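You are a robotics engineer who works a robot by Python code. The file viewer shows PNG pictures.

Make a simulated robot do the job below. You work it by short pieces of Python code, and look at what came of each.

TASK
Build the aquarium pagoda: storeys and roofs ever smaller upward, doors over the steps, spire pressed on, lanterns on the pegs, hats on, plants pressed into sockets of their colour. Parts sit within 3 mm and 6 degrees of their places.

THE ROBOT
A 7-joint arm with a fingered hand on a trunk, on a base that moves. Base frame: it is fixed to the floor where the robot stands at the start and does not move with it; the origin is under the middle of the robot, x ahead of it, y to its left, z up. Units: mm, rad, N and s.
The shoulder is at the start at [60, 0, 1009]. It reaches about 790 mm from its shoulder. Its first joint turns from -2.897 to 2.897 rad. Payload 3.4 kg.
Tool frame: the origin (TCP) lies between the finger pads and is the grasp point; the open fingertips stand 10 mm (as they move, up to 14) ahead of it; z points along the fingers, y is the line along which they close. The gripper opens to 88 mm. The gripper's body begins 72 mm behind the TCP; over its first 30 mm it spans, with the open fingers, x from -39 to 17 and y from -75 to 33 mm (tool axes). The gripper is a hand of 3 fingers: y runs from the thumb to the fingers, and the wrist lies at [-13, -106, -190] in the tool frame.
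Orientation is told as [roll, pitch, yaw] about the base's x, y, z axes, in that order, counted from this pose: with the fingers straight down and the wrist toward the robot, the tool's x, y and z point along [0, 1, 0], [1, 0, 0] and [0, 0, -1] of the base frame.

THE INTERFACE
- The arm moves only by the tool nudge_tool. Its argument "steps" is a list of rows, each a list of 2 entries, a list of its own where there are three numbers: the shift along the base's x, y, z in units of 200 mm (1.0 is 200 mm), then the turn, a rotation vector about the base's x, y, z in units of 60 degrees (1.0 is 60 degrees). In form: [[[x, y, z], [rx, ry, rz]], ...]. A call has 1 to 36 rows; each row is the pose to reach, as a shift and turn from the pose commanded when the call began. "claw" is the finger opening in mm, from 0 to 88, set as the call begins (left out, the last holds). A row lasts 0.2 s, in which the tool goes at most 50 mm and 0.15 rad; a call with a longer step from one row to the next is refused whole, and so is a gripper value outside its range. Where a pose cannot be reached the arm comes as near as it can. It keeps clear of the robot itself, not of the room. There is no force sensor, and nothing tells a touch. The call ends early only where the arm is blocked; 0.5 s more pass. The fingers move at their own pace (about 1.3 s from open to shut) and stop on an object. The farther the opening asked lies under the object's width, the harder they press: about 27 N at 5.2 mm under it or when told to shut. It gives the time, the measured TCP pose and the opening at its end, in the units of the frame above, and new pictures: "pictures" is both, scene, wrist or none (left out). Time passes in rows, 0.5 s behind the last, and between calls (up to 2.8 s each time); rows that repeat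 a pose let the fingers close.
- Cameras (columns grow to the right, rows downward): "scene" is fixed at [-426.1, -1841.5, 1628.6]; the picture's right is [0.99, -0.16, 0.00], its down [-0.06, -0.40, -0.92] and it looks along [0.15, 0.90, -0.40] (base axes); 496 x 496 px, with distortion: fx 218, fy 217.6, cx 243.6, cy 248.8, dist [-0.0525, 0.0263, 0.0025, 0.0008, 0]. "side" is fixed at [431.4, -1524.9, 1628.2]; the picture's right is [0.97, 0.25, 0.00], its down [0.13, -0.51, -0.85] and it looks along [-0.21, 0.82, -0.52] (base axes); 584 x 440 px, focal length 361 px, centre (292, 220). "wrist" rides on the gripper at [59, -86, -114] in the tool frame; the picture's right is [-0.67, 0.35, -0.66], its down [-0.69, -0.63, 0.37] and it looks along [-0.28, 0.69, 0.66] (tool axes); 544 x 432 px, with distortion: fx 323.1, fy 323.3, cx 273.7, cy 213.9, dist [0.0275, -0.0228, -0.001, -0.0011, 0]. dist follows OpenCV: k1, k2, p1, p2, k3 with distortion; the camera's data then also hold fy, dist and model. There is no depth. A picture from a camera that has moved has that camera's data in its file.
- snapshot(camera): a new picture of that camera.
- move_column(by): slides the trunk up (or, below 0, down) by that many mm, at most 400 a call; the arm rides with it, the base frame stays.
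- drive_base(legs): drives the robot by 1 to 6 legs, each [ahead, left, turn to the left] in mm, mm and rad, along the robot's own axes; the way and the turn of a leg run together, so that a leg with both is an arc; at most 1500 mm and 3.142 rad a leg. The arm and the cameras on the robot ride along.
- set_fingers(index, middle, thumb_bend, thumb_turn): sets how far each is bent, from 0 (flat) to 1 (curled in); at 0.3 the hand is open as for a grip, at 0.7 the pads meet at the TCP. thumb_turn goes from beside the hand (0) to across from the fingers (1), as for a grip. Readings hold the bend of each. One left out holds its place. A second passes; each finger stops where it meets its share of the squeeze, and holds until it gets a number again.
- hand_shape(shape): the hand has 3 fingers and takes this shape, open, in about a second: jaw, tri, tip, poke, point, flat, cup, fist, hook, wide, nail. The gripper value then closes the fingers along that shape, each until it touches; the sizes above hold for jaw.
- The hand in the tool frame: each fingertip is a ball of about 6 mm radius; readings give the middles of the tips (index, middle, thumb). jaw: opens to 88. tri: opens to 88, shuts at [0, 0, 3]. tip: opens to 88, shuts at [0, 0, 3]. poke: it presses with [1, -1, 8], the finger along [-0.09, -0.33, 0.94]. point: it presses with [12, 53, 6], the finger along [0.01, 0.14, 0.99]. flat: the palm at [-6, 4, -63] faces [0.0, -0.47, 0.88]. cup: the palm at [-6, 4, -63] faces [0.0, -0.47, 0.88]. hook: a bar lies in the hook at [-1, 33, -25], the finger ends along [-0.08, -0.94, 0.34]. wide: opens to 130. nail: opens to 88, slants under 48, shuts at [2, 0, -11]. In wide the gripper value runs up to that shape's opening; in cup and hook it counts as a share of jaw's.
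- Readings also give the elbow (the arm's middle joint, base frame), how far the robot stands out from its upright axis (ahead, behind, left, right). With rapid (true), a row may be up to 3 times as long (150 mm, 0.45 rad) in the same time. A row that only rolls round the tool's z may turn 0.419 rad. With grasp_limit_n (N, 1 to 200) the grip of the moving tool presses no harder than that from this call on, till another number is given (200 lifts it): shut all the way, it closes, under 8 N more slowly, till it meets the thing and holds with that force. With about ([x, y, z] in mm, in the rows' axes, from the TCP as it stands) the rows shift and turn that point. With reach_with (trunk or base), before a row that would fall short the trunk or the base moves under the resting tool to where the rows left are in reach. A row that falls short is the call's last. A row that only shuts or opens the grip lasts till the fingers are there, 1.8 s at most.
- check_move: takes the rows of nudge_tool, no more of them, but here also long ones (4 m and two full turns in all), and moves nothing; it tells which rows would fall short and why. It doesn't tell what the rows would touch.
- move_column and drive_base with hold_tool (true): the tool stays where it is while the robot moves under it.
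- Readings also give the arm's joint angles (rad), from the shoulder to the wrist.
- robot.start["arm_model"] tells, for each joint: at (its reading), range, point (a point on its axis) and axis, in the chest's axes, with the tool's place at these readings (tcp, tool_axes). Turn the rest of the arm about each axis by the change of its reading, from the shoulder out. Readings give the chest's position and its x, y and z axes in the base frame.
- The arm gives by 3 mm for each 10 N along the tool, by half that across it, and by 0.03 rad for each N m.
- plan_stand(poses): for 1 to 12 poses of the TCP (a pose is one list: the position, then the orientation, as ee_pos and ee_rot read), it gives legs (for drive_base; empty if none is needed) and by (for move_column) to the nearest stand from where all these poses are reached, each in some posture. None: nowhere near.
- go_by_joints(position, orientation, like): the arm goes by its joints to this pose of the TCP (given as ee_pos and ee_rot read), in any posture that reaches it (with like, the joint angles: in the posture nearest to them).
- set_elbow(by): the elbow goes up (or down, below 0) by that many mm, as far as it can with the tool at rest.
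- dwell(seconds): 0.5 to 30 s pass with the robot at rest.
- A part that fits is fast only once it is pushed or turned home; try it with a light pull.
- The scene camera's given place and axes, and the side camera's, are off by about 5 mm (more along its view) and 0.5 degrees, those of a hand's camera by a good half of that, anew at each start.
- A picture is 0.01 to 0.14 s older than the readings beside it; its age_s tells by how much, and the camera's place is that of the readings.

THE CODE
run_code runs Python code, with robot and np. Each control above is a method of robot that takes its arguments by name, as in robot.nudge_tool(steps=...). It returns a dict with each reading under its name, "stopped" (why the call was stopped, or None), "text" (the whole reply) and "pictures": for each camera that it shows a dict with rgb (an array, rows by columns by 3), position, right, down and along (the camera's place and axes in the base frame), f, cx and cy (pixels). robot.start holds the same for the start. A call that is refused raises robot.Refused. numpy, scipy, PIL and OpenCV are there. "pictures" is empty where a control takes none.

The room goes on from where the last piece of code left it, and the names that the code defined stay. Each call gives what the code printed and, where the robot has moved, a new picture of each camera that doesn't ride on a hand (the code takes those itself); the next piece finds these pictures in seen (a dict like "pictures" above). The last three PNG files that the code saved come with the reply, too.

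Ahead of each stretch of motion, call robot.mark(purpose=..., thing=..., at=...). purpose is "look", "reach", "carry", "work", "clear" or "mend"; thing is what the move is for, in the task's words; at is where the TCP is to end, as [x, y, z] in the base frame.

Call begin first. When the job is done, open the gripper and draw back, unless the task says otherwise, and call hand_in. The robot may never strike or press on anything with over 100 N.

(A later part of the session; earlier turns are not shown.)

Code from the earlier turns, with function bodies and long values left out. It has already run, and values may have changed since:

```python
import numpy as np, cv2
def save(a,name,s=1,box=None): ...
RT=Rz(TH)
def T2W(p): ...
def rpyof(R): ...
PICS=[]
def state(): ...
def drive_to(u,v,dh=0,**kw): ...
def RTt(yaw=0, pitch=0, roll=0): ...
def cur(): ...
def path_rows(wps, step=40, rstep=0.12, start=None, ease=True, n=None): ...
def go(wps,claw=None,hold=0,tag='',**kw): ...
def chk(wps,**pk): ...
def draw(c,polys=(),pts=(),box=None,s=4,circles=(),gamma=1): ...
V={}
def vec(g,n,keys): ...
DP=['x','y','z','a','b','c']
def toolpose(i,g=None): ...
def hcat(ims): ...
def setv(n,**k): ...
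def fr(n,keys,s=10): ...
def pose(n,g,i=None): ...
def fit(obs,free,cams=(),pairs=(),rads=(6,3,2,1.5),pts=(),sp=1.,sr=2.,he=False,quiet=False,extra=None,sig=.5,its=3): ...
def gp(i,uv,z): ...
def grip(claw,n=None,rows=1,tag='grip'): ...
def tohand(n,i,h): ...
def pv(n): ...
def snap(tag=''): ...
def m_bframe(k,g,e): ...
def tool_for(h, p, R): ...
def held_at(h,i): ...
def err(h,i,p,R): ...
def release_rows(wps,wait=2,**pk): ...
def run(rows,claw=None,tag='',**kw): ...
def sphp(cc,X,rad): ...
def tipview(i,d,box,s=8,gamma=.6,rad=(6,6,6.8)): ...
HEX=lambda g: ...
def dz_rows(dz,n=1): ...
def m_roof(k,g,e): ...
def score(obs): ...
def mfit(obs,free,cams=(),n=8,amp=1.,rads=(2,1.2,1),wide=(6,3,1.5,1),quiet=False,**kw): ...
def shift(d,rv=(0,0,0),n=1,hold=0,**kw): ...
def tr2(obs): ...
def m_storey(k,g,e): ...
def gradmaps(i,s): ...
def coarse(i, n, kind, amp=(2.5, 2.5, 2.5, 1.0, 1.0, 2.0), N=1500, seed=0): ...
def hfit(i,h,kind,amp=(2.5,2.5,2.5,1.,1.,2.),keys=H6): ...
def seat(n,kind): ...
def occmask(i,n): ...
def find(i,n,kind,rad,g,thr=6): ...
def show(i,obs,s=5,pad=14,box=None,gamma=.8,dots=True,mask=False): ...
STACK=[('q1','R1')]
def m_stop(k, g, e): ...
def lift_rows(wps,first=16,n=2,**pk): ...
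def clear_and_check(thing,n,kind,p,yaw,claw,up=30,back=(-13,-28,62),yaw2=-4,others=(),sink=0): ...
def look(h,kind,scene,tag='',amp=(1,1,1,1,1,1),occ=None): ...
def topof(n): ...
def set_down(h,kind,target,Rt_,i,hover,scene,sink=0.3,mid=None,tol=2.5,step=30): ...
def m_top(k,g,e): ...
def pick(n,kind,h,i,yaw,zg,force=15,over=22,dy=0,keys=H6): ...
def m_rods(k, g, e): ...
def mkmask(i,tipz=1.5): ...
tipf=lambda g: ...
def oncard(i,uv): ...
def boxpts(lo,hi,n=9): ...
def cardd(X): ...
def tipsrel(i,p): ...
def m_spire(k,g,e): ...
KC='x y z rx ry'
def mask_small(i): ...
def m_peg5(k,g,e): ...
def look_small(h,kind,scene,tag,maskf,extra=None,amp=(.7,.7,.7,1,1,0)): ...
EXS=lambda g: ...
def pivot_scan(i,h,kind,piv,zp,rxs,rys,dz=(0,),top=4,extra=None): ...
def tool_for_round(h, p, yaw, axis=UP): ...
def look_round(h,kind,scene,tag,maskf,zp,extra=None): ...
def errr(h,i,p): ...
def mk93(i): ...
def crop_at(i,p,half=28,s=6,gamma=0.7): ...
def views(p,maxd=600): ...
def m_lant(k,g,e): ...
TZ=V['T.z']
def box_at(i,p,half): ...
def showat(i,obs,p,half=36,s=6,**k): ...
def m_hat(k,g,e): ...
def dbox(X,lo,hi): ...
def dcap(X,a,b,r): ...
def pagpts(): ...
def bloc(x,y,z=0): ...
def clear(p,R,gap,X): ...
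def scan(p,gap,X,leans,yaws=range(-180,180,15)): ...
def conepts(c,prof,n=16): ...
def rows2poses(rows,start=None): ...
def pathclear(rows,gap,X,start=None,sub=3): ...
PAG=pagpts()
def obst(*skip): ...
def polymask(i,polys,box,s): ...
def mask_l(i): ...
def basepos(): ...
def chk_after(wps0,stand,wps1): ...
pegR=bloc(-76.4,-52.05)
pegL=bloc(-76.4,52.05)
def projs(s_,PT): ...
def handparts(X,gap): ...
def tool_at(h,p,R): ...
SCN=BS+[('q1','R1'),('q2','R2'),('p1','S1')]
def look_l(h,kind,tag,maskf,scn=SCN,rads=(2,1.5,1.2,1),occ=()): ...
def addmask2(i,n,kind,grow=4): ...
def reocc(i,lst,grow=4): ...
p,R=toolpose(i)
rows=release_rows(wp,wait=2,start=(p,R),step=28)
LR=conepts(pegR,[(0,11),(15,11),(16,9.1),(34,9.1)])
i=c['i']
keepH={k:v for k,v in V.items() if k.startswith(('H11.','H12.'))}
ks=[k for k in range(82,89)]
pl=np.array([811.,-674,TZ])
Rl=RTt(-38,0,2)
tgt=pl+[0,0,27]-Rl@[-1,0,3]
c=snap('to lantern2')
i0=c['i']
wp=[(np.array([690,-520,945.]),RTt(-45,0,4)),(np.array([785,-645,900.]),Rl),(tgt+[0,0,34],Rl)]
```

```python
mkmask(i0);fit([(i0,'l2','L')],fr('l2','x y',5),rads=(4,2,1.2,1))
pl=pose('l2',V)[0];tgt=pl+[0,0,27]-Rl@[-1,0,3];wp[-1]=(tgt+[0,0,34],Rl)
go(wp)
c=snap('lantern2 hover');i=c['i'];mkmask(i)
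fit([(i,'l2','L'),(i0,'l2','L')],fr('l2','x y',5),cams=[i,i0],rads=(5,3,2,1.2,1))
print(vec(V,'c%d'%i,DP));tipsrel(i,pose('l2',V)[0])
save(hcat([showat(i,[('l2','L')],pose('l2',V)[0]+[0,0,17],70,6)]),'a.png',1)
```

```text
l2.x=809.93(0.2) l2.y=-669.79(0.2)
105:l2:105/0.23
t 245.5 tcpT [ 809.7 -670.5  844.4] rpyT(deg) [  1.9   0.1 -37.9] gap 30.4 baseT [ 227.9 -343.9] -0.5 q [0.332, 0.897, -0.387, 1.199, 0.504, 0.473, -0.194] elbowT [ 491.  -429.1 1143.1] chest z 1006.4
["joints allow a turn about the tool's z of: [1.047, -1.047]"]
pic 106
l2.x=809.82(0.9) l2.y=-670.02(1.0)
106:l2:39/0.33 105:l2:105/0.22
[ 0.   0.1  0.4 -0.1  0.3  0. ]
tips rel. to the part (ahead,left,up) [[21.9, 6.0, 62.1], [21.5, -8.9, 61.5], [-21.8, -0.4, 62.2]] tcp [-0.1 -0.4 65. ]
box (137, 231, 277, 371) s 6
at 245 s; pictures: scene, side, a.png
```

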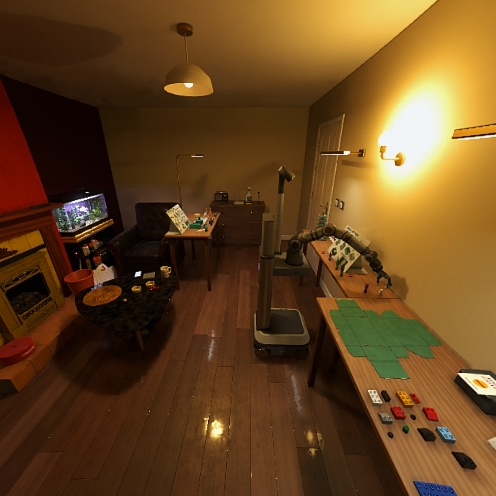

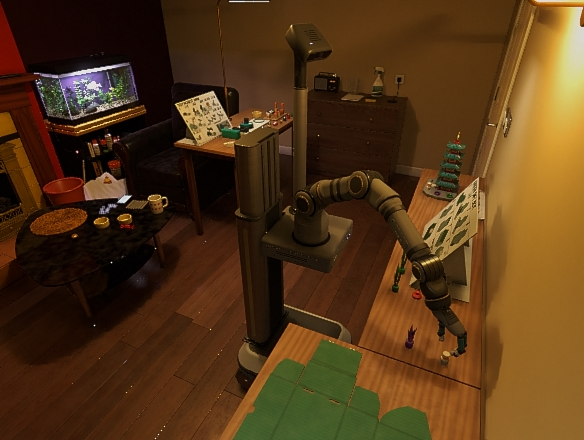

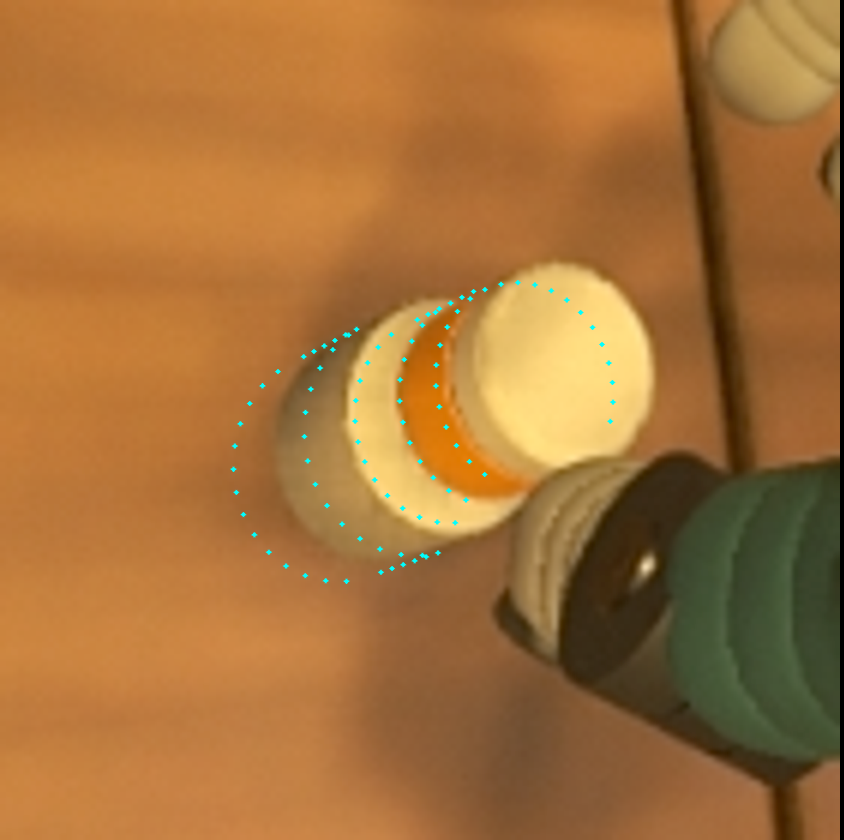

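```python
for k in (i,i0):
    for s_ in DP: V['c%d.%s'%(k,s_)]=0.
g_=gp(i,(137+565/6,231+366/6),TZ+34);print(g_)
setv('l2',x=g_[0],y=g_[1],z=TZ)
fit([(i,'l2','L')],fr('l2','x y z',2),rads=(2,1.2,1))
tipsrel(i,pose('l2',V)[0])
save(hcat([showat(i,[('l2','L')],pose('l2',V)[0]+[0,0,17],70,6),showat(i0,[('l2','L')],pose('l2',V)[0]+[0,0,17],28,15)]),'a.png',1)
```

```text
[ 811.  -674.1  815.6]
l2.x=811.40(0.1) l2.y=-674.07(0.3) l2.z=781.77(0.5)
106:l2:88/0.17
tips rel. to the part (ahead,left,up) [[18.2, 8.2, 61.6], [17.8, -6.8, 61.0], [-25.5, 1.8, 61.6]] tcp [-3.8  1.8 64.5]
box (144, 228, 284, 368) s 6
box (295, 105, 351, 161) s 15
at 245 s; pictures: a.png
```

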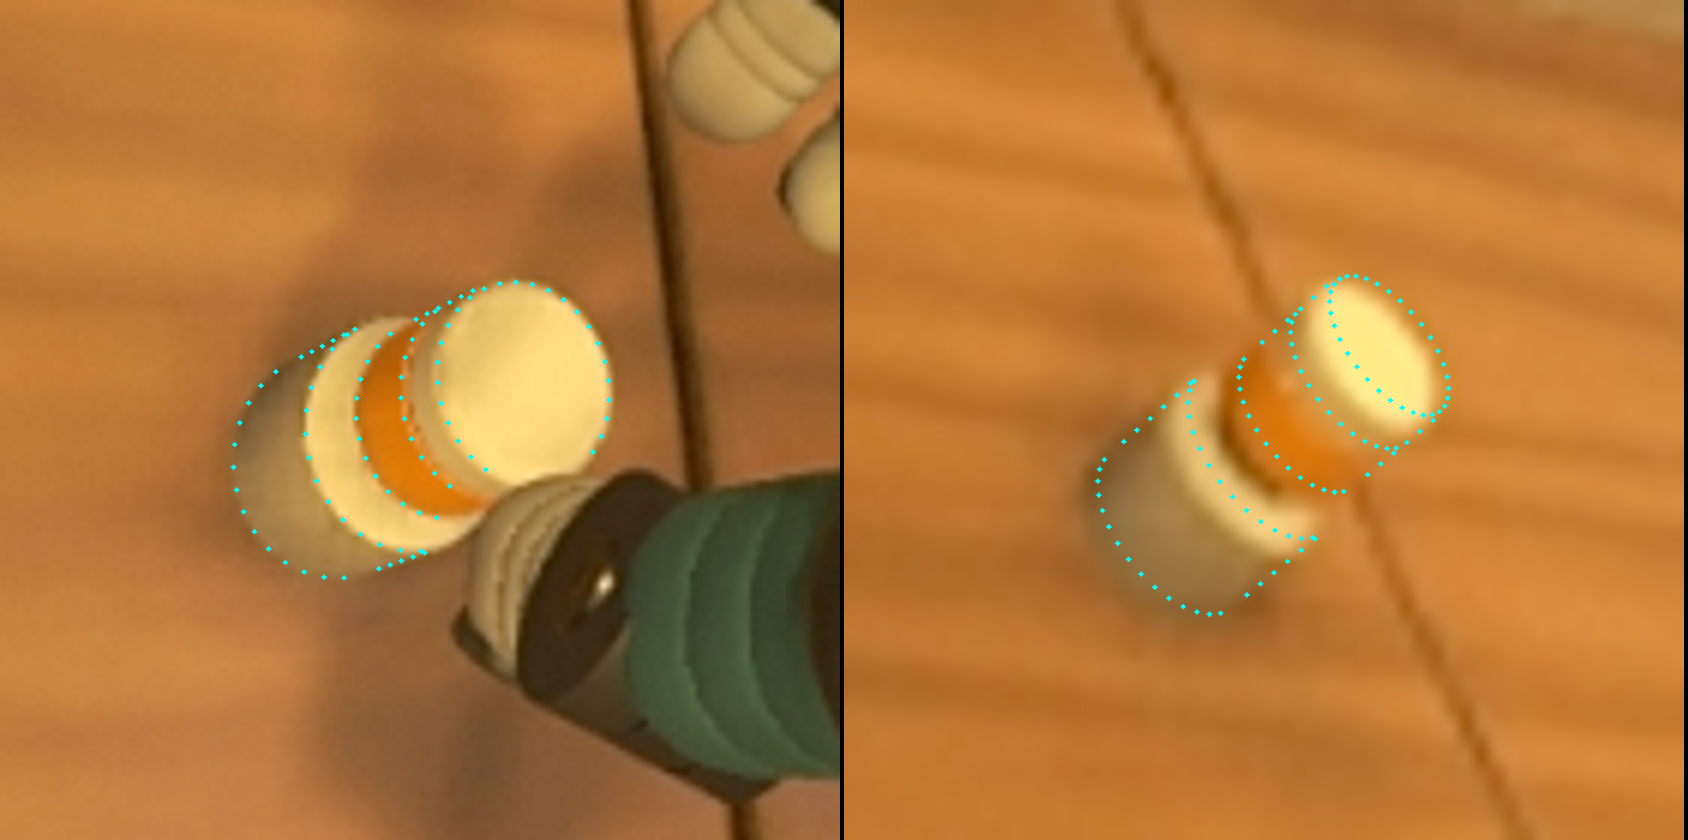

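```python
pl=pose('l2',V)[0];Rl=RTt(-38,0,8);tgt=pl+[0,0,26.5]-Rl@[-1,0,3]
go([(tgt+[0,0,19],Rl),(tgt,Rl)],start=toolpose(i),n=3,claw=27)
c=snap('lantern2 at');i=c['i'];mkmask(i)
fit([(i,'l2','L')],{},cams=[i],rads=(3,2,1.2,1))
print(vec(V,'c%d'%i,DP));tipsrel(i,pose('l2',V)[0])
save(hcat([showat(i,[('l2','L')],pose('l2',V)[0]+[0,0,17],70,6)]),'a.png',1)
```

```text
t 247.4 tcpT [ 812.8 -672.2  808.9] rpyT(deg) [  8.    0.2 -37.9] gap 27.4 baseT [ 227.9 -343.9] -0.5 q [0.471, 0.963, -0.225, 1.178, 0.6, 0.408, -0.318] elbowT [ 487.7 -456.1 1127.4] chest z 1006.4
["joints allow a turn about the tool's z of: [1.047, -0.873]"]
pic 107

107:l2:75/0.23
[ 0.2 -0.9  0.2 -0.3 -0.4 -0.1]
tips rel. to the part (ahead,left,up) [[20.2, 6.2, 25.5], [19.9, -6.5, 23.3], [-19.3, 1.0, 26.0]] tcp [ 1.1  1.  27.3]
box (180, 219, 320, 359) s 6
at 247 s; pictures: scene, side, a.png
```

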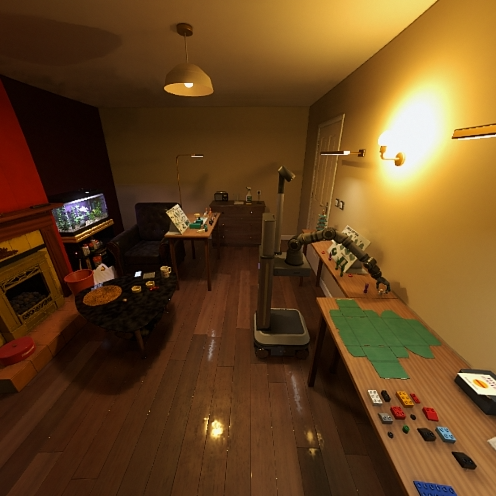

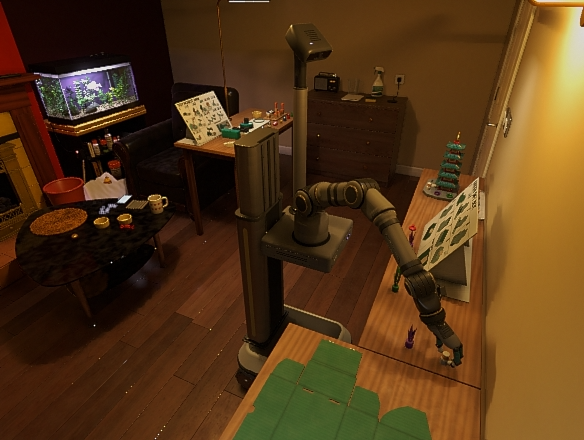

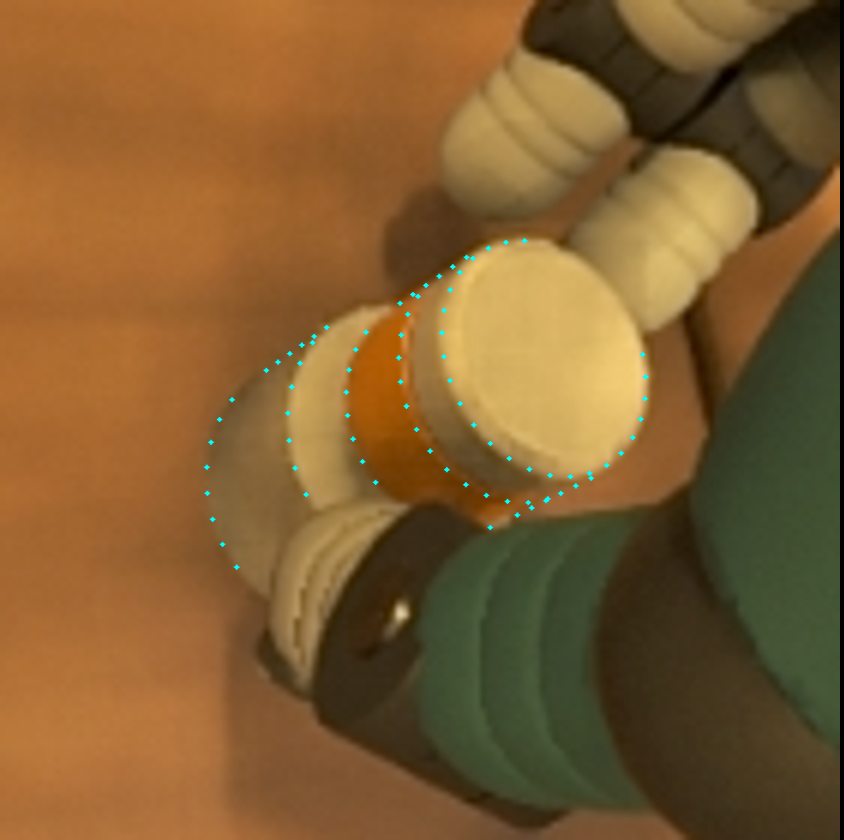

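```python
ia=i
grip(12,2)
c=snap('lantern2 gripped');i=c['i'];mask_l(i)
tohand('l2',ia,'H13');print(pv('H13'))
pivot_scan(i,'H13','L',[-.3,-.9,-2.5],24.5,np.arange(-11,-4,1.5),np.arange(-3,4,1.5),dz=(-.7,0,.7),top=3)
print(pv('H13'),held_at('H13',i)[0])
save(show(i,[('H13','L')],s=7,box=(185,215,325,345)),'a.png',1)
```

```text
t 248.8 tcpT [ 812.9 -672.2  809.4] rpyT(deg) [  8.    0.2 -37.9] gap 14.1 baseT [ 227.9 -343.9] -0.5 q [0.471, 0.962, -0.227, 1.178, 0.599, 0.41, -0.318] elbowT [ 487.7 -456.1 1127.4] chest z 1006.4
[[5.1, 10.8, 2.8], [-8.9, 12.7, 2.9], [0.0, -14.6, 1.5]] [0.65, 0.65, 0.62, 1.0]
pic 108
H13.x=-1.03 H13.y=-4.81 H13.z=-26.87 H13.rx=-8.10 H13.ry=-0.24 H13.yaw=38.01
17 21 H13.x=-1.92 H13.y=-5.00 H13.z=-26.26 H13.rx=-9.24 H13.ry=2.33 H13.yaw=38.01
13 15 H13.x=-1.19 H13.y=-3.86 H13.z=-26.80 H13.rx=-6.20 H13.ry=1.42 H13.yaw=38.01
12 16 H13.x=-1.65 H13.y=-3.19 H13.z=-26.63 H13.rx=-5.32 H13.ry=2.38 H13.yaw=38.01
H13.x=-1.92 H13.y=-5.00 H13.z=-26.26 H13.rx=-9.24 H13.ry=2.33 H13.yaw=38.01 [ 810.4 -672.8  782.6]
box (185, 215, 325, 345) s 7
at 249 s; pictures: scene, side, a.png
```

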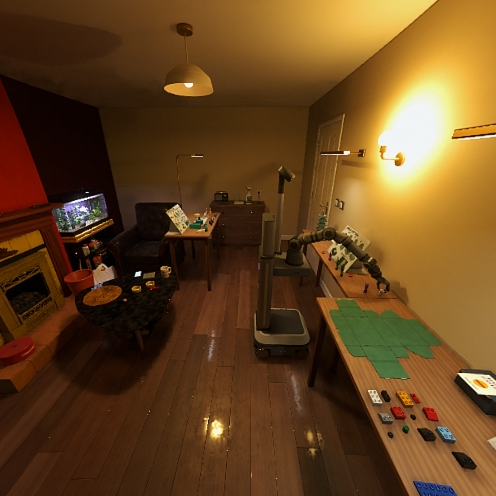

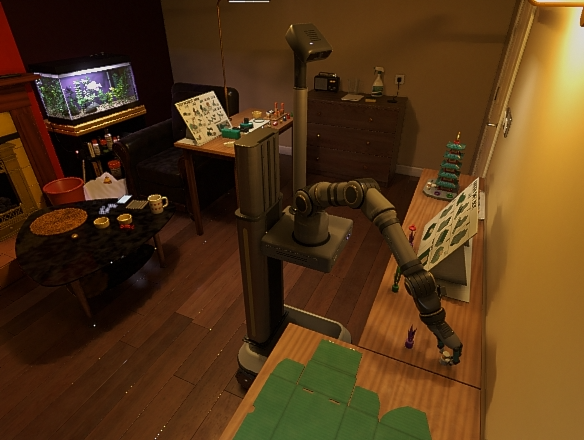

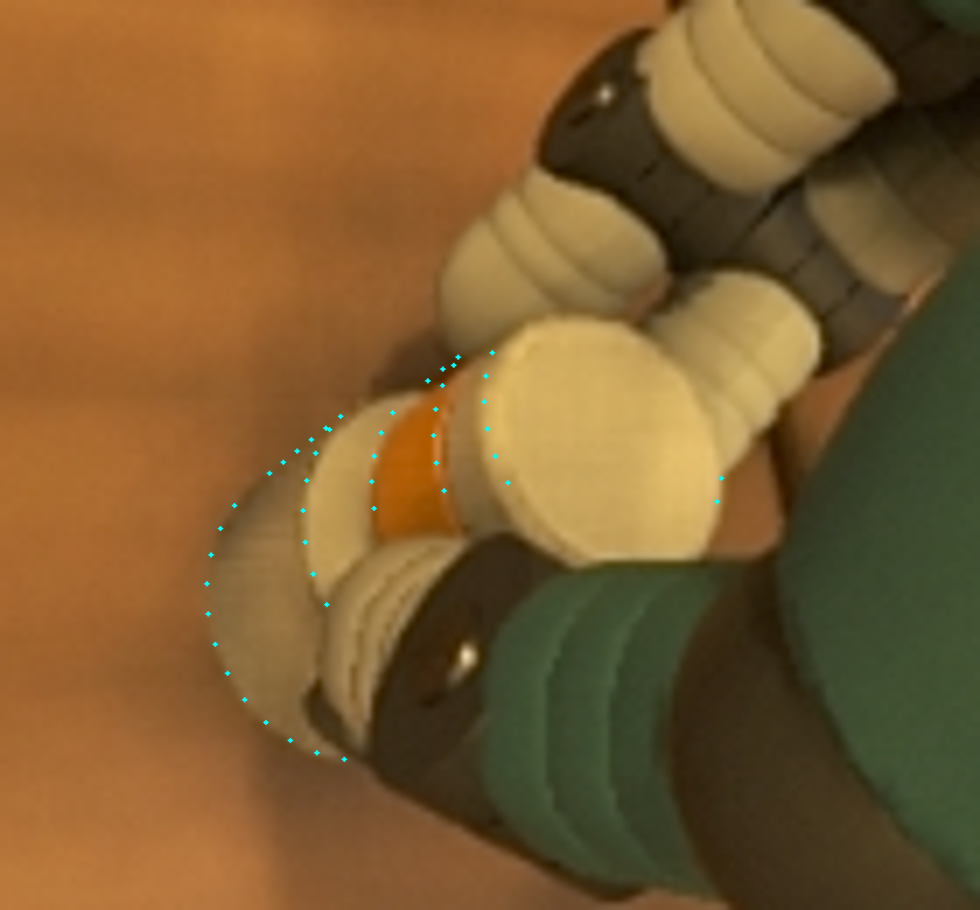

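```python
p,R=cur()
w0=[(p+[-3,3,45],R),(np.array([760,-610,915.]),RTt(-45,0,8)),(np.array([660,-460,960.]),RTt(-65,0,8)),(np.array([590,-350,960.]),RTt(-85,0,8))]
pathclear(lift_rows(w0),14,obst())
for y in(-100,-108,-116):
    Rp=RTt(y,0,5);tp=tool_at('H13',pegL,Rp);print(y,[(k,round(v.min(),1)) for k,v in handparts((PAG-tp)@Rp,14).items()],[(k,round(v.min(),1)) for k,v in handparts((PAG-tp)@Rp,32).items()][:3])
Rp=RTt(-106,0,5);tp=tool_at('H13',pegL,Rp)
w1=[(tp+[-25,8,60],Rp),(tp+[0,0,26],Rp),(tp,Rp)]
st=(np.array([590,-350+343.9+490,960.]),RTt(-85,0,8))
pathclear(path_rows(w1,start=st,step=15),14,PAG,start=st)
chk_after(w0,(230,490),w1);
```

```text
clearance 18b 26b 37b 53t 53t 56t 63m 80m 80t 59t 51t 51m 51m 57t 58t
-100 [('idx', np.float64(9.6)), ('mid', np.float64(27.0)), ('thb', np.float64(14.7)), ('body', np.float64(10.5)), ('rear', np.float64(44.2)), ('cam', np.float64(68.6))] [('idx', np.float64(10.5)), ('mid', np.float64(27.9)), ('thb', np.float64(19.2))]
-108 [('idx', np.float64(12.7)), ('mid', np.float64(28.9)), ('thb', np.float64(12.8)), ('body', np.float64(10.2)), ('rear', np.float64(40.8)), ('cam', np.float64(59.7))] [('idx', np.float64(14.8)), ('mid', np.float64(30.9)), ('thb', np.float64(16.8))]
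-116 [('idx', np.float64(15.8)), ('mid', np.float64(30.5)), ('thb', np.float64(10.4)), ('body', np.float64(10.6)), ('rear', np.float64(37.1)), ('cam', np.float64(49.4))] [('idx', np.float64(19.1)), ('mid', np.float64(33.8)), ('thb', np.float64(14.3))]
clearance 78i 74i 67i 61i 53i 44i 36i 27i 18i 11t 10t 10b
every row is in reach
fingertips at the last pose, as now bent (base frame): [[580.0, -492.0, 823.0], [567.0, -487.0, 822.0], [587.0, -466.0, 824.0]]
at 249 s; pictures: scene, side
```

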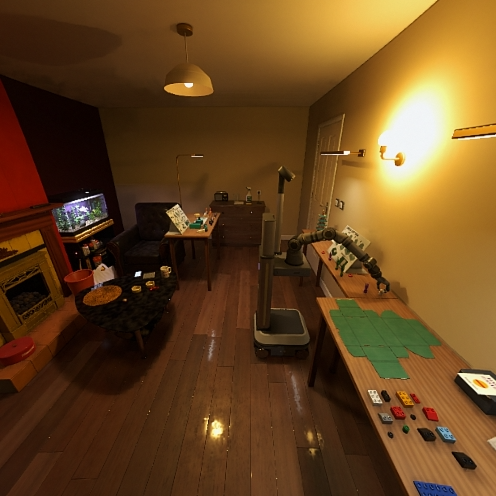

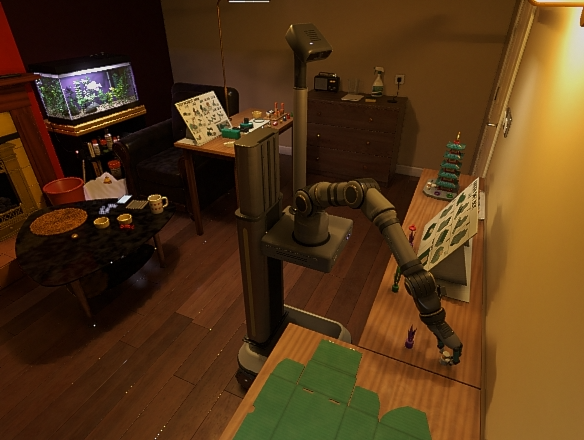

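```python
robot.mark(purpose='carry',thing='lantern',at=T2W(tp).tolist())
run(lift_rows(w0))
c=snap('lantern2 lifted');i=c['i'];mask_l(i)
fit([(i,'H13','L')],fr('H13',KC,1.5),rads=(3,2,1.2,1));i1=i
drive_to(230,490);state()
c=snap('lantern2 arrived');i=c['i'];mask_l(i)
fit([(i,'H13','L')],fr('H13',KC,1.5),rads=(3,2,1.2,1))
save(draw(c,s=2),'a.png',1)
save(hcat([draw(PICS[k],box=(200,245,300,335),s=5,gamma=0.6) for k in (i1-1,i1,i)]),'c.png',1)
```

```text
t 253.3 tcpT [ 591.9 -350.7  959.2] rpyT(deg) [  8.   -0.2 -85. ] gap 10.9 baseT [ 227.9 -343.9] -0.5 q [-1.117, -0.232, -0.693, 2.262, -0.833, 1.318, 2.297] elbowT [ 286.9 -383.7 1264.8] chest z 1005.5
pic 109
H13.x=-1.44(0.3) H13.y=-4.23(0.2) H13.z=-27.12(0.6) H13.rx=-6.59(0.3) H13.ry=0.05(0.4)
109:H13:49/0.24
t 257.7 tcpT [598.1 482.5 960.2] rpyT(deg) [  7.9  -0.2 -85.1] gap 10.5 baseT [234.  493.5] -0.7 q [-1.115, -0.232, -0.695, 2.262, -0.833, 1.318, 2.297] elbowT [ 296.8  447.4 1266.2] chest z 1006.5
pic 110
H13.x=-0.76(0.3) H13.y=-4.49(0.2) H13.z=-28.23(0.6) H13.rx=-5.42(0.3) H13.ry=-0.13(0.5)
110:H13:47/0.22
at 258 s; pictures: scene, side, a.png, c.png
```

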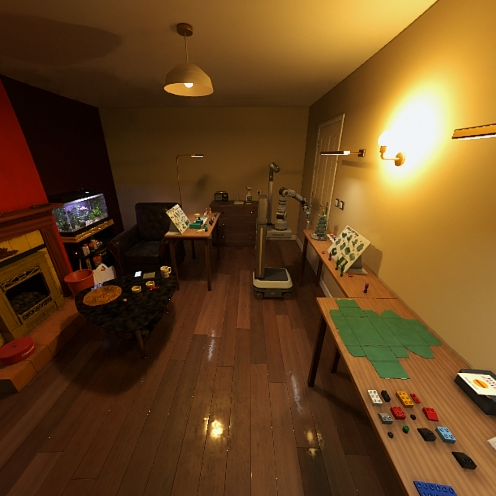

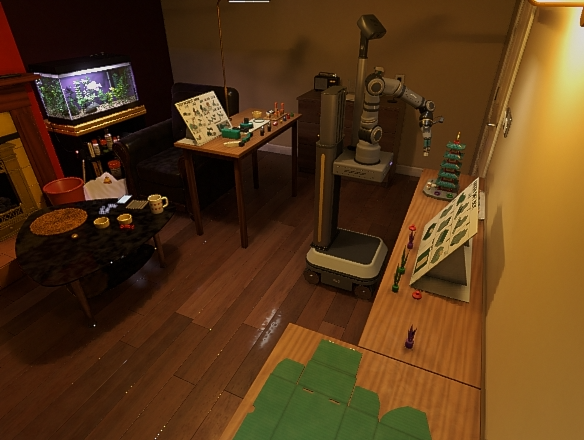

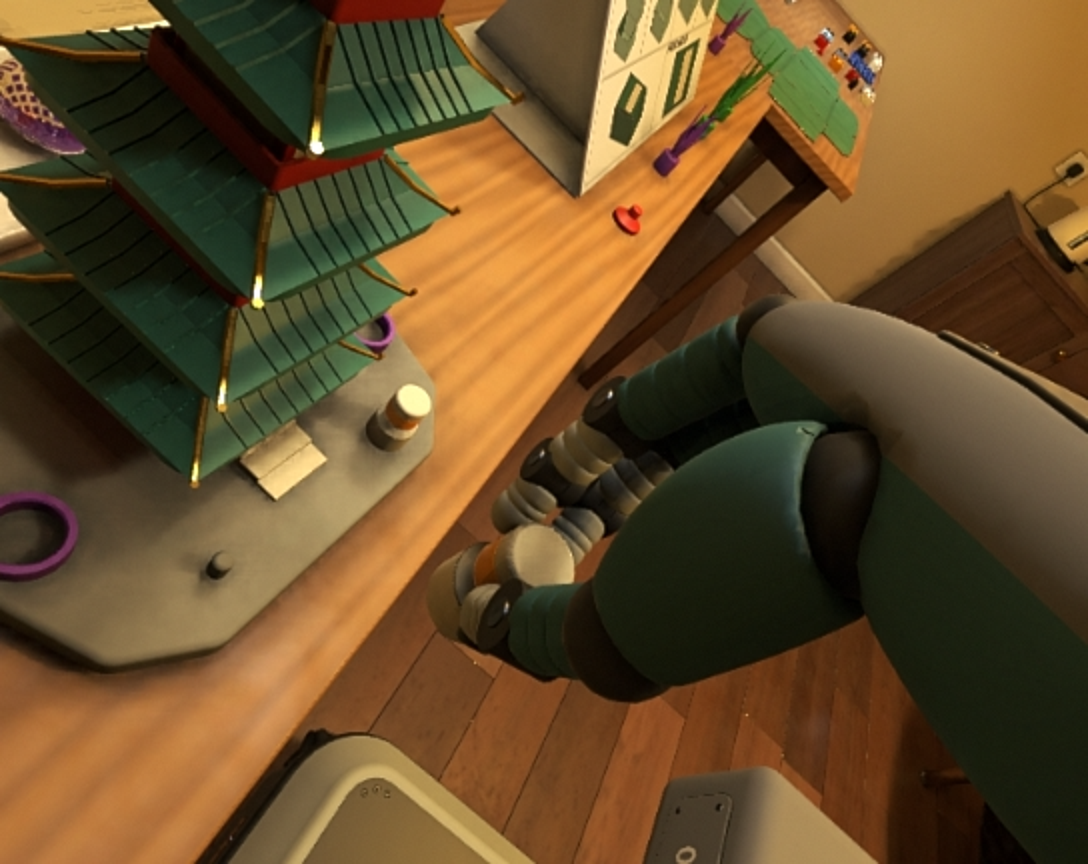

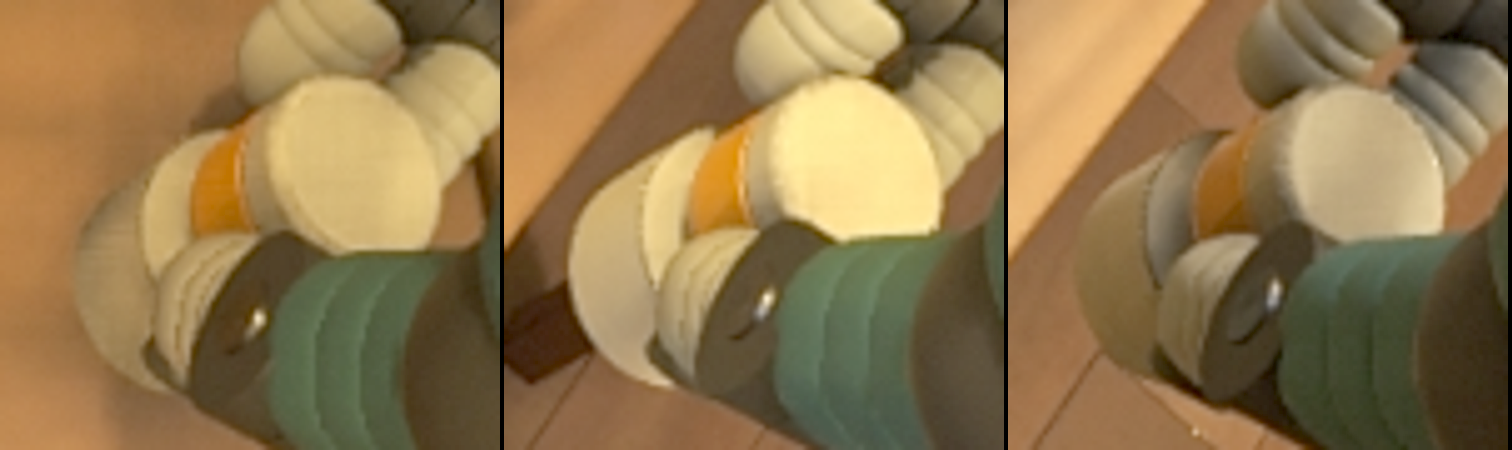

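```python
SCN2=SCN+[('q3','R3'),('lR','L')]
reocc(i,[('H13','L'),('lR','L')]+STACK)
mfit([(i,n,k) for n,k in SCN2],{},cams=[i],n=5)
Rp=RTt(-106,0,5);tp=tool_at('H13',pegL,Rp)
w1=[(tp+[-22,10,65],Rp),(tp+[-1,0,24],Rp)]
pathclear(path_rows(w1,start=toolpose(i),step=30),13,PAG,start=toolpose(i))
go(w1,start=toolpose(i),step=30)
i=look_l('H13','L','lantern2 hover',mask_l,scn=SCN2,occ=[('lR','L')])
errr('H13',i,pegL)
save(show(i,SCN2+[('H13','L')],s=4,box=(0,80,320,380)),'a.png',1)
```

```text
scores [245 253 241 253 253 257 142] c110.x=-0.20 c110.y=-0.54 c110.z=-0.90 c110.a=-2.74 c110.b=-2.87 c110.c=-1.60
clearance 71i 67i 58i 47i 32i 22i 15t
t 260.1 tcpT [655.5 467.1 854.3] rpyT(deg) [   4.9    0.1 -105.7] gap 10.5 baseT [233.9 493.3] -0.7 q [-0.874, 0.483, -0.73, 1.969, -0.34, 1.049, 2.243] elbowT [ 402.6  585.9 1225.8] chest z 1006.5
["joints allow a turn about the tool's z of: [1.92, -1.571]"]
pic 111
H13.x=-0.74(0.3) H13.y=-4.60(0.2) H13.z=-28.12(0.6) H13.rx=-5.93(0.2) H13.ry=-0.76(0.4)
111:H13:56/0.21
scores [ 87 168 115 124 167  75  53] c111.x=-0.41 c111.y=0.19 c111.z=1.09 c111.a=1.55 c111.b=3.68 c111.c=-1.59
held - target [-2.2 -0.5 26.5] lean [1.3 0.2] cam corr [-0.4  0.2  1.1  1.5  3.7 -1.6]
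box (0, 80, 320, 380) s 4
at 260 s; pictures: scene, side, a.png
```

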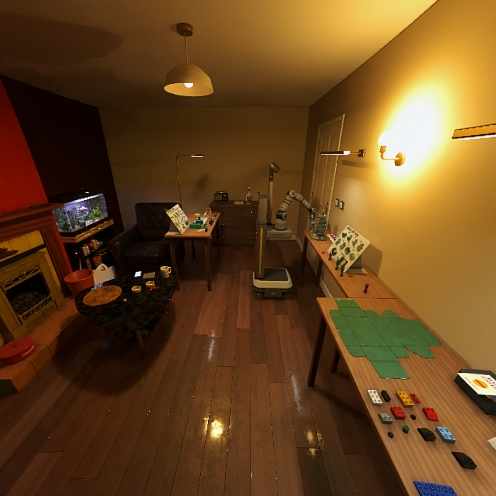

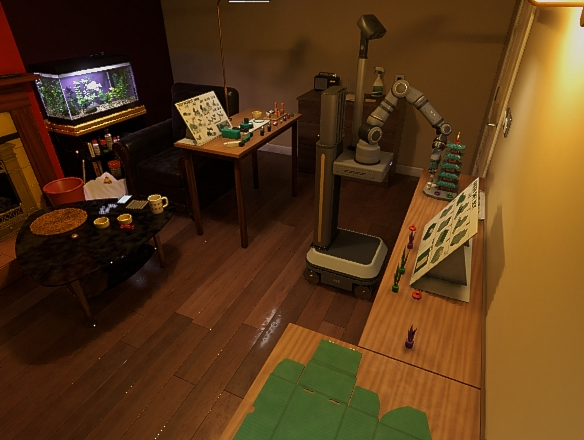

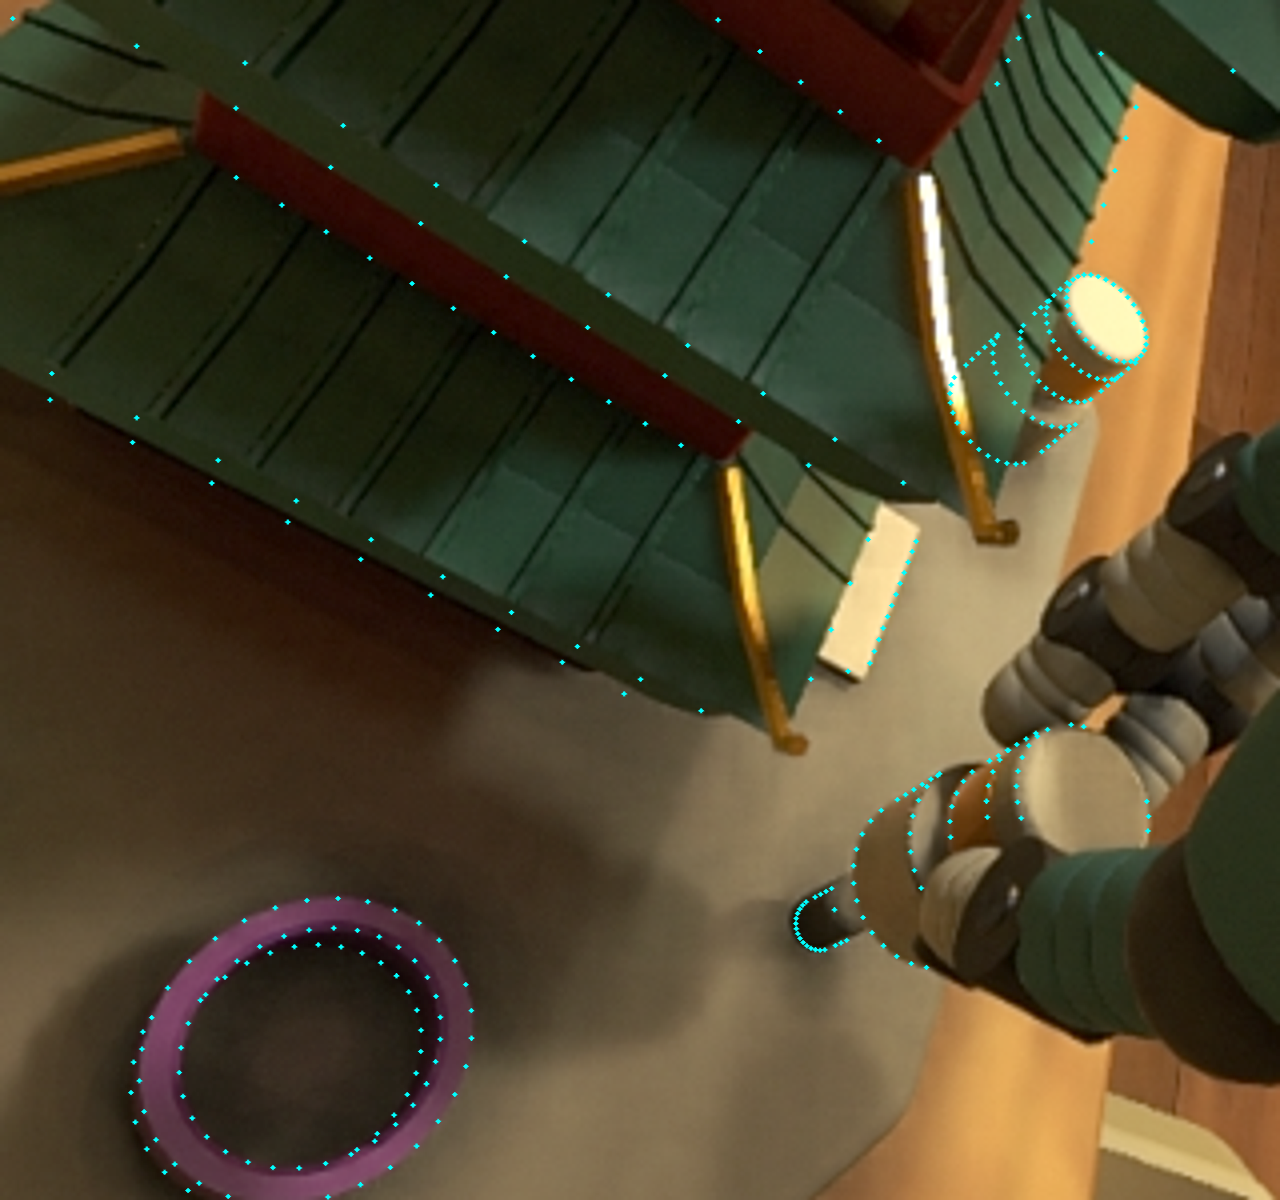

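```python
q,_=held_at('H13',i)
shift(pegL+[0,0,13.5]-q,rv=(0,-1,0),n=2)
i=look_l('H13','L','lantern2 over peg',mask_l,scn=SCN+[('q3','R3')])
errr('H13',i,pegL)
save(show(i,SCN+[('H13','L')],s=4,box=(0,120,320,400)),'a.png',1)
```

```text
t 261.1 tcpT [659.4 468.1 840.6] rpyT(deg) [   6.     0.4 -105.8] gap 10.5 baseT [233.9 493.3] -0.7 q [-0.869, 0.52, -0.721, 1.974, -0.33, 1.0, 2.267] elbowT [ 406.6  594.6 1221.3] chest z 1006.5
pic 112
H13.x=-0.61(0.3) H13.y=-4.68(0.3) H13.z=-28.41(0.7) H13.rx=-5.83(0.2) H13.ry=-0.66(0.4)
112:H13:55/0.30
scores [ 42 101  59  63 101  57  40] c112.x=-0.85 c112.y=-1.05 c112.z=0.00 c112.a=0.54 c112.b=2.93 c112.c=-0.25
held - target [ 1.   0.5 13. ] lean [0.  0.3] cam corr [-0.9 -1.   0.   0.5  2.9 -0.3]
box (0, 120, 320, 400) s 4
at 261 s; pictures: scene, side, a.png
```

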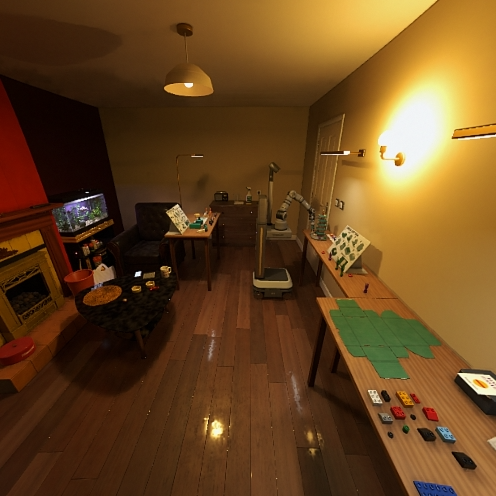

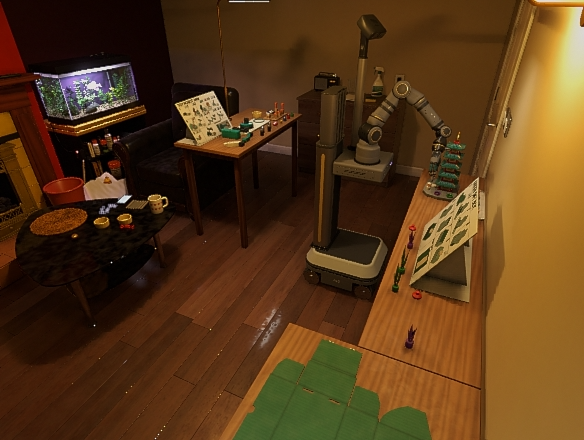

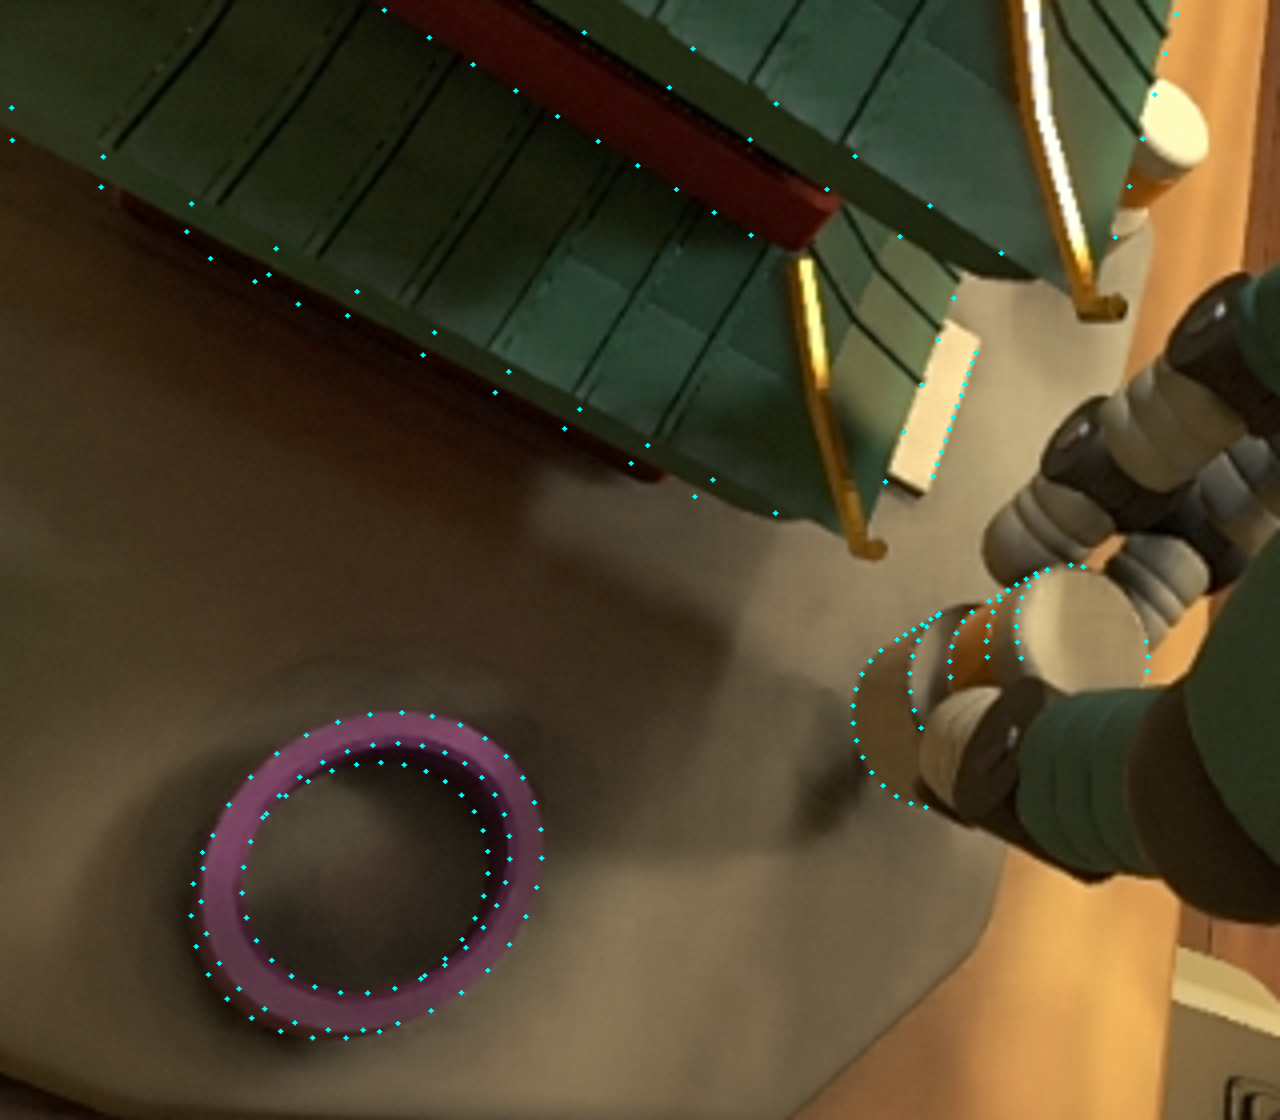

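```python
def steps(ds,**kw):
    rows=[[(RT@np.array(d,float)/200).tolist(),[0,0,0]] for d in ds];r=run(rows,**kw);print(r['fingertips']);return r
steps([(-.8,-.5,-.8),(-.8,-.5,-3.5),(-.8,-.5,-6.5)])
i=look_l('H13','L','lantern2 half',mask_l,scn=SCN+[('q3','R3')])
errr('H13',i,pegL)
save(show(i,SCN+[('H13','L')],s=4,box=(0,120,320,400)),'a.png',1)
```

```text
t 262.2 tcpT [657.8 467.3 834.3] rpyT(deg) [   6.     0.2 -105.8] gap 10.5 baseT [233.9 493.3] -0.7 q [-0.867, 0.536, -0.714, 1.983, -0.325, 0.981, 2.274] elbowT [ 413.3  594.3 1215.9] chest z 1006.5
[[5.9, 11.2, 3.0], [-8.9, 12.7, 2.9], [0.0, -14.3, 3.4]]
pic 113
H13.x=-0.76(0.3) H13.y=-4.14(0.2) H13.z=-28.03(0.6) H13.rx=-5.21(0.2) H13.ry=-0.99(0.4)
113:H13:56/0.24
scores [95 95 59 60 97 56 39] c113.x=0.52 c113.y=-0.05 c113.z=0.06 c113.a=-0.72 c113.b=0.61 c113.c=-0.38
held - target [0.2 0.2 6.4] lean [-0.5  0.9] cam corr [ 0.5 -0.1  0.1 -0.7  0.6 -0.4]
box (0, 120, 320, 400) s 4
at 262 s; pictures: scene, side, a.png
```

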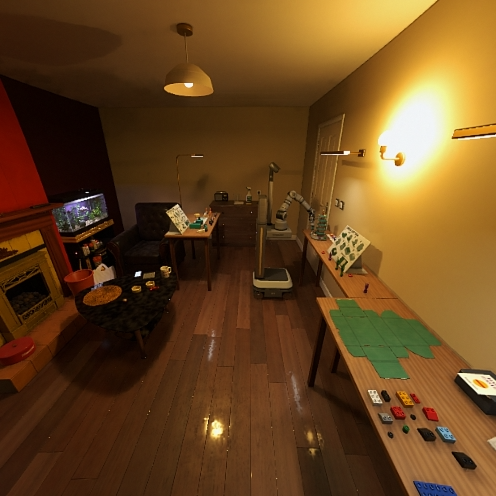

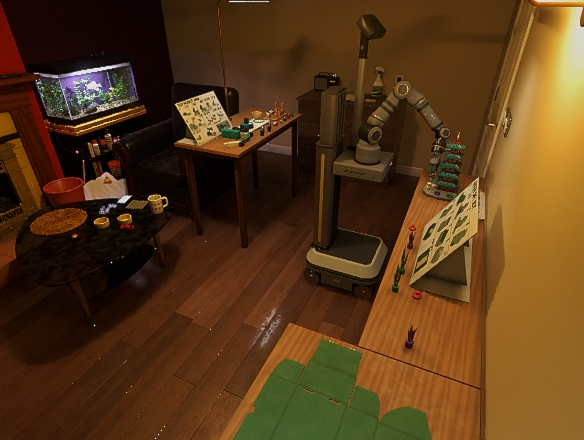

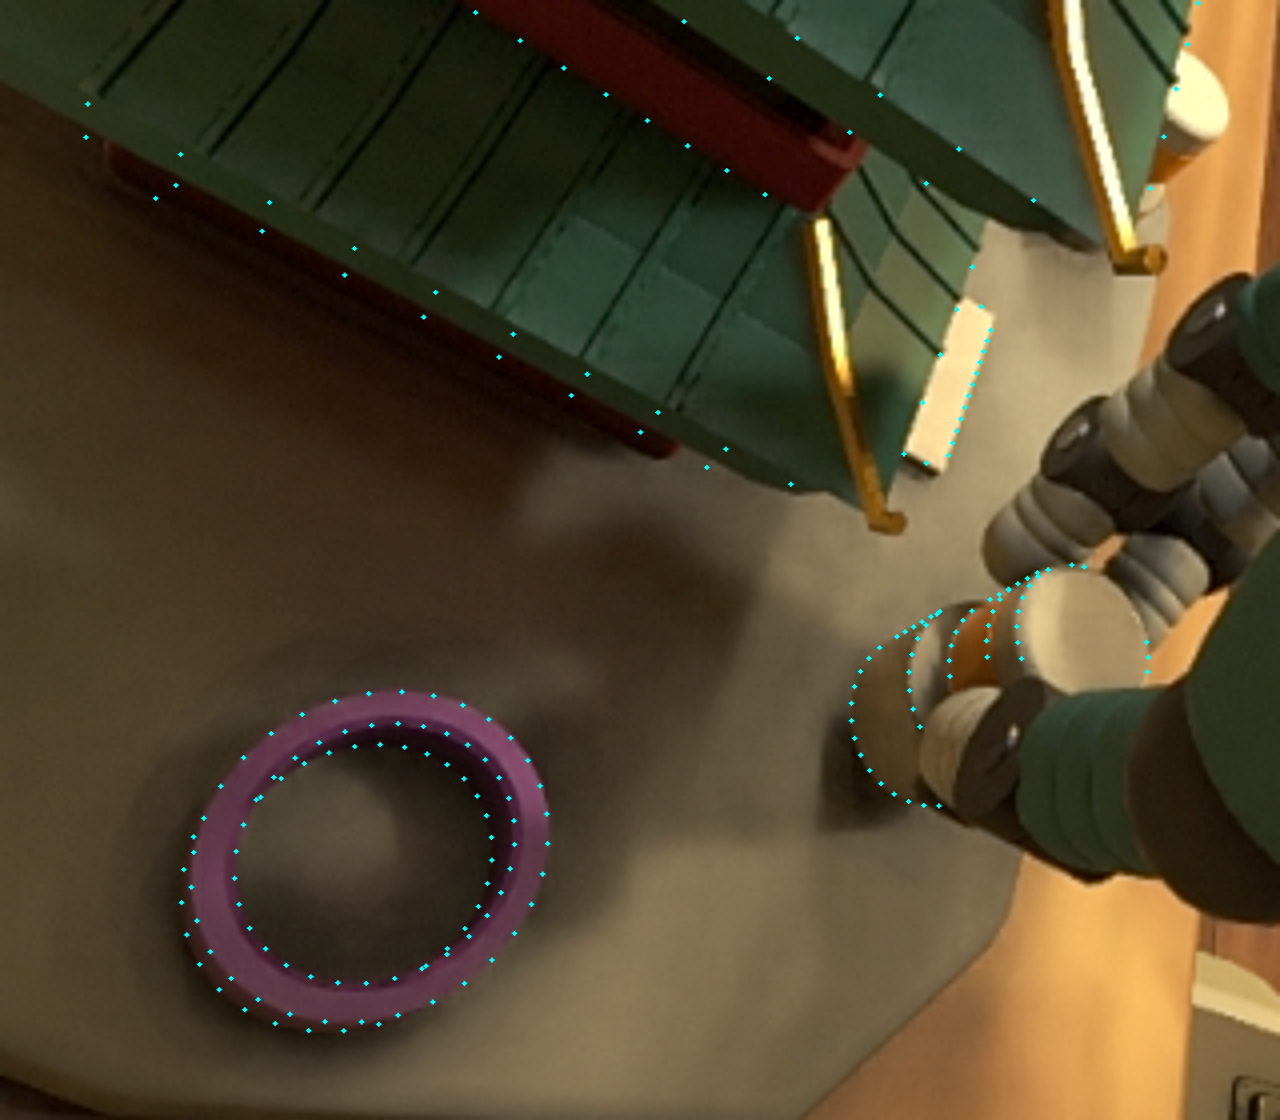

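```python
steps([(0,0,-3),(0,0,-5.5),(0,0,-7)])
i=look_l('H13','L','lantern2 down',mask_l,scn=SCN+[('q3','R3')])
errr('H13',i,pegL)
e=held_at('H13',i)[0]-pegL
if abs(e[2])<1.2:
    p,R=toolpose(i)
    wp=[(p+[-1,0,21],R),(p+[-22,4,52],RTt(-100,0,5)),(np.array([590,455,905.]),RTt(-82,0,3))]
    rows=release_rows(wp,wait=2,start=(p,R),step=28)
    pathclear(rows,30,PAG,start=(p,R))
    LL=conepts(pegL,[(0,11),(15,11),(16,9.1),(34,9.1)]);pathclear(rows,30,LL,start=(p,R))
    robot.mark(purpose='clear',thing='lantern',at=T2W(wp[-1][0]).tolist())
    run(rows,claw=32)
    c=snap('lantern2 placed');i=c['i'];mkmask(i)
    setv('lL',x=pegL[0],y=pegL[1],z=pegL[2],yaw=0,rx=0,ry=0)
    reocc(i,[('lL','L'),('lR','L')]+STACK)
    mfit([(i,n,k) for n,k in SCN2],{},cams=[i],n=5)
    fit([(i,'lL','L')],fr('lL',KC,1),rads=(2,1.2,1));print(pose('lL',V)[0]-pegL)
    save(show(i,SCN2+[('lL','L')],s=4,box=(0,80,300,380)),'a.png',1)
```

```text
t 263.2 tcpT [657.1 467.6 827.1] rpyT(deg) [   6.     0.2 -105.8] gap 10.5 baseT [233.9 493.3] -0.7 q [-0.857, 0.557, -0.707, 1.981, -0.318, 0.963, 2.276] elbowT [ 413.   594.  1213.6] chest z 1006.5
[[5.9, 11.2, 3.0], [-8.9, 12.7, 2.9], [0.0, -14.3, 3.4]]
pic 114
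H13.x=-0.98(0.3) H13.y=-4.61(0.3) H13.z=-28.05(0.7) H13.rx=-5.97(0.3) H13.ry=0.29(0.5)
114:H13:50/0.22
scores [83 95 53 53 89 53 28] c114.x=-0.76 c114.y=0.47 c114.z=-1.41 c114.a=-5.82 c114.b=-4.05 c114.c=-0.27
held - target [ 0.5  0.  -0.5] lean [-0.4 -0.3] cam corr [-0.8  0.5 -1.4 -5.8 -4.  -0.3]
clearance 12b 12b 14b 20t 31i 49i 60i 68i
clearance 3t 3t 3t 11t 33t 53t 70t 81i
t 266.5 tcpT [591.2 456.7 904.6] rpyT(deg) [  2.8   0.4 -81.8] gap 29.6 baseT [234.  493.3] -0.7 q [-1.063, -0.131, -0.785, 2.363, -0.841, 1.107, 2.206] elbowT [ 309.4  468.5 1270.4] chest z 1006.5
pic 115
scores [183 194 174 176 177 189  97] c115.x=0.00 c115.y=-0.55 c115.z=-0.63 c115.a=-1.91 c115.b=-3.17 c115.c=-0.61
lL.x=656.09(0.1) lL.y=467.83(0.2) lL.z=798.32(0.6) lL.rx=0.78(0.3) lL.ry=-0.34(0.2)
115:lL:101/0.24
[ 0.6 -0.  -1.3]
box (0, 80, 300, 380) s 4
at 267 s; pictures: scene, side, a.png
```

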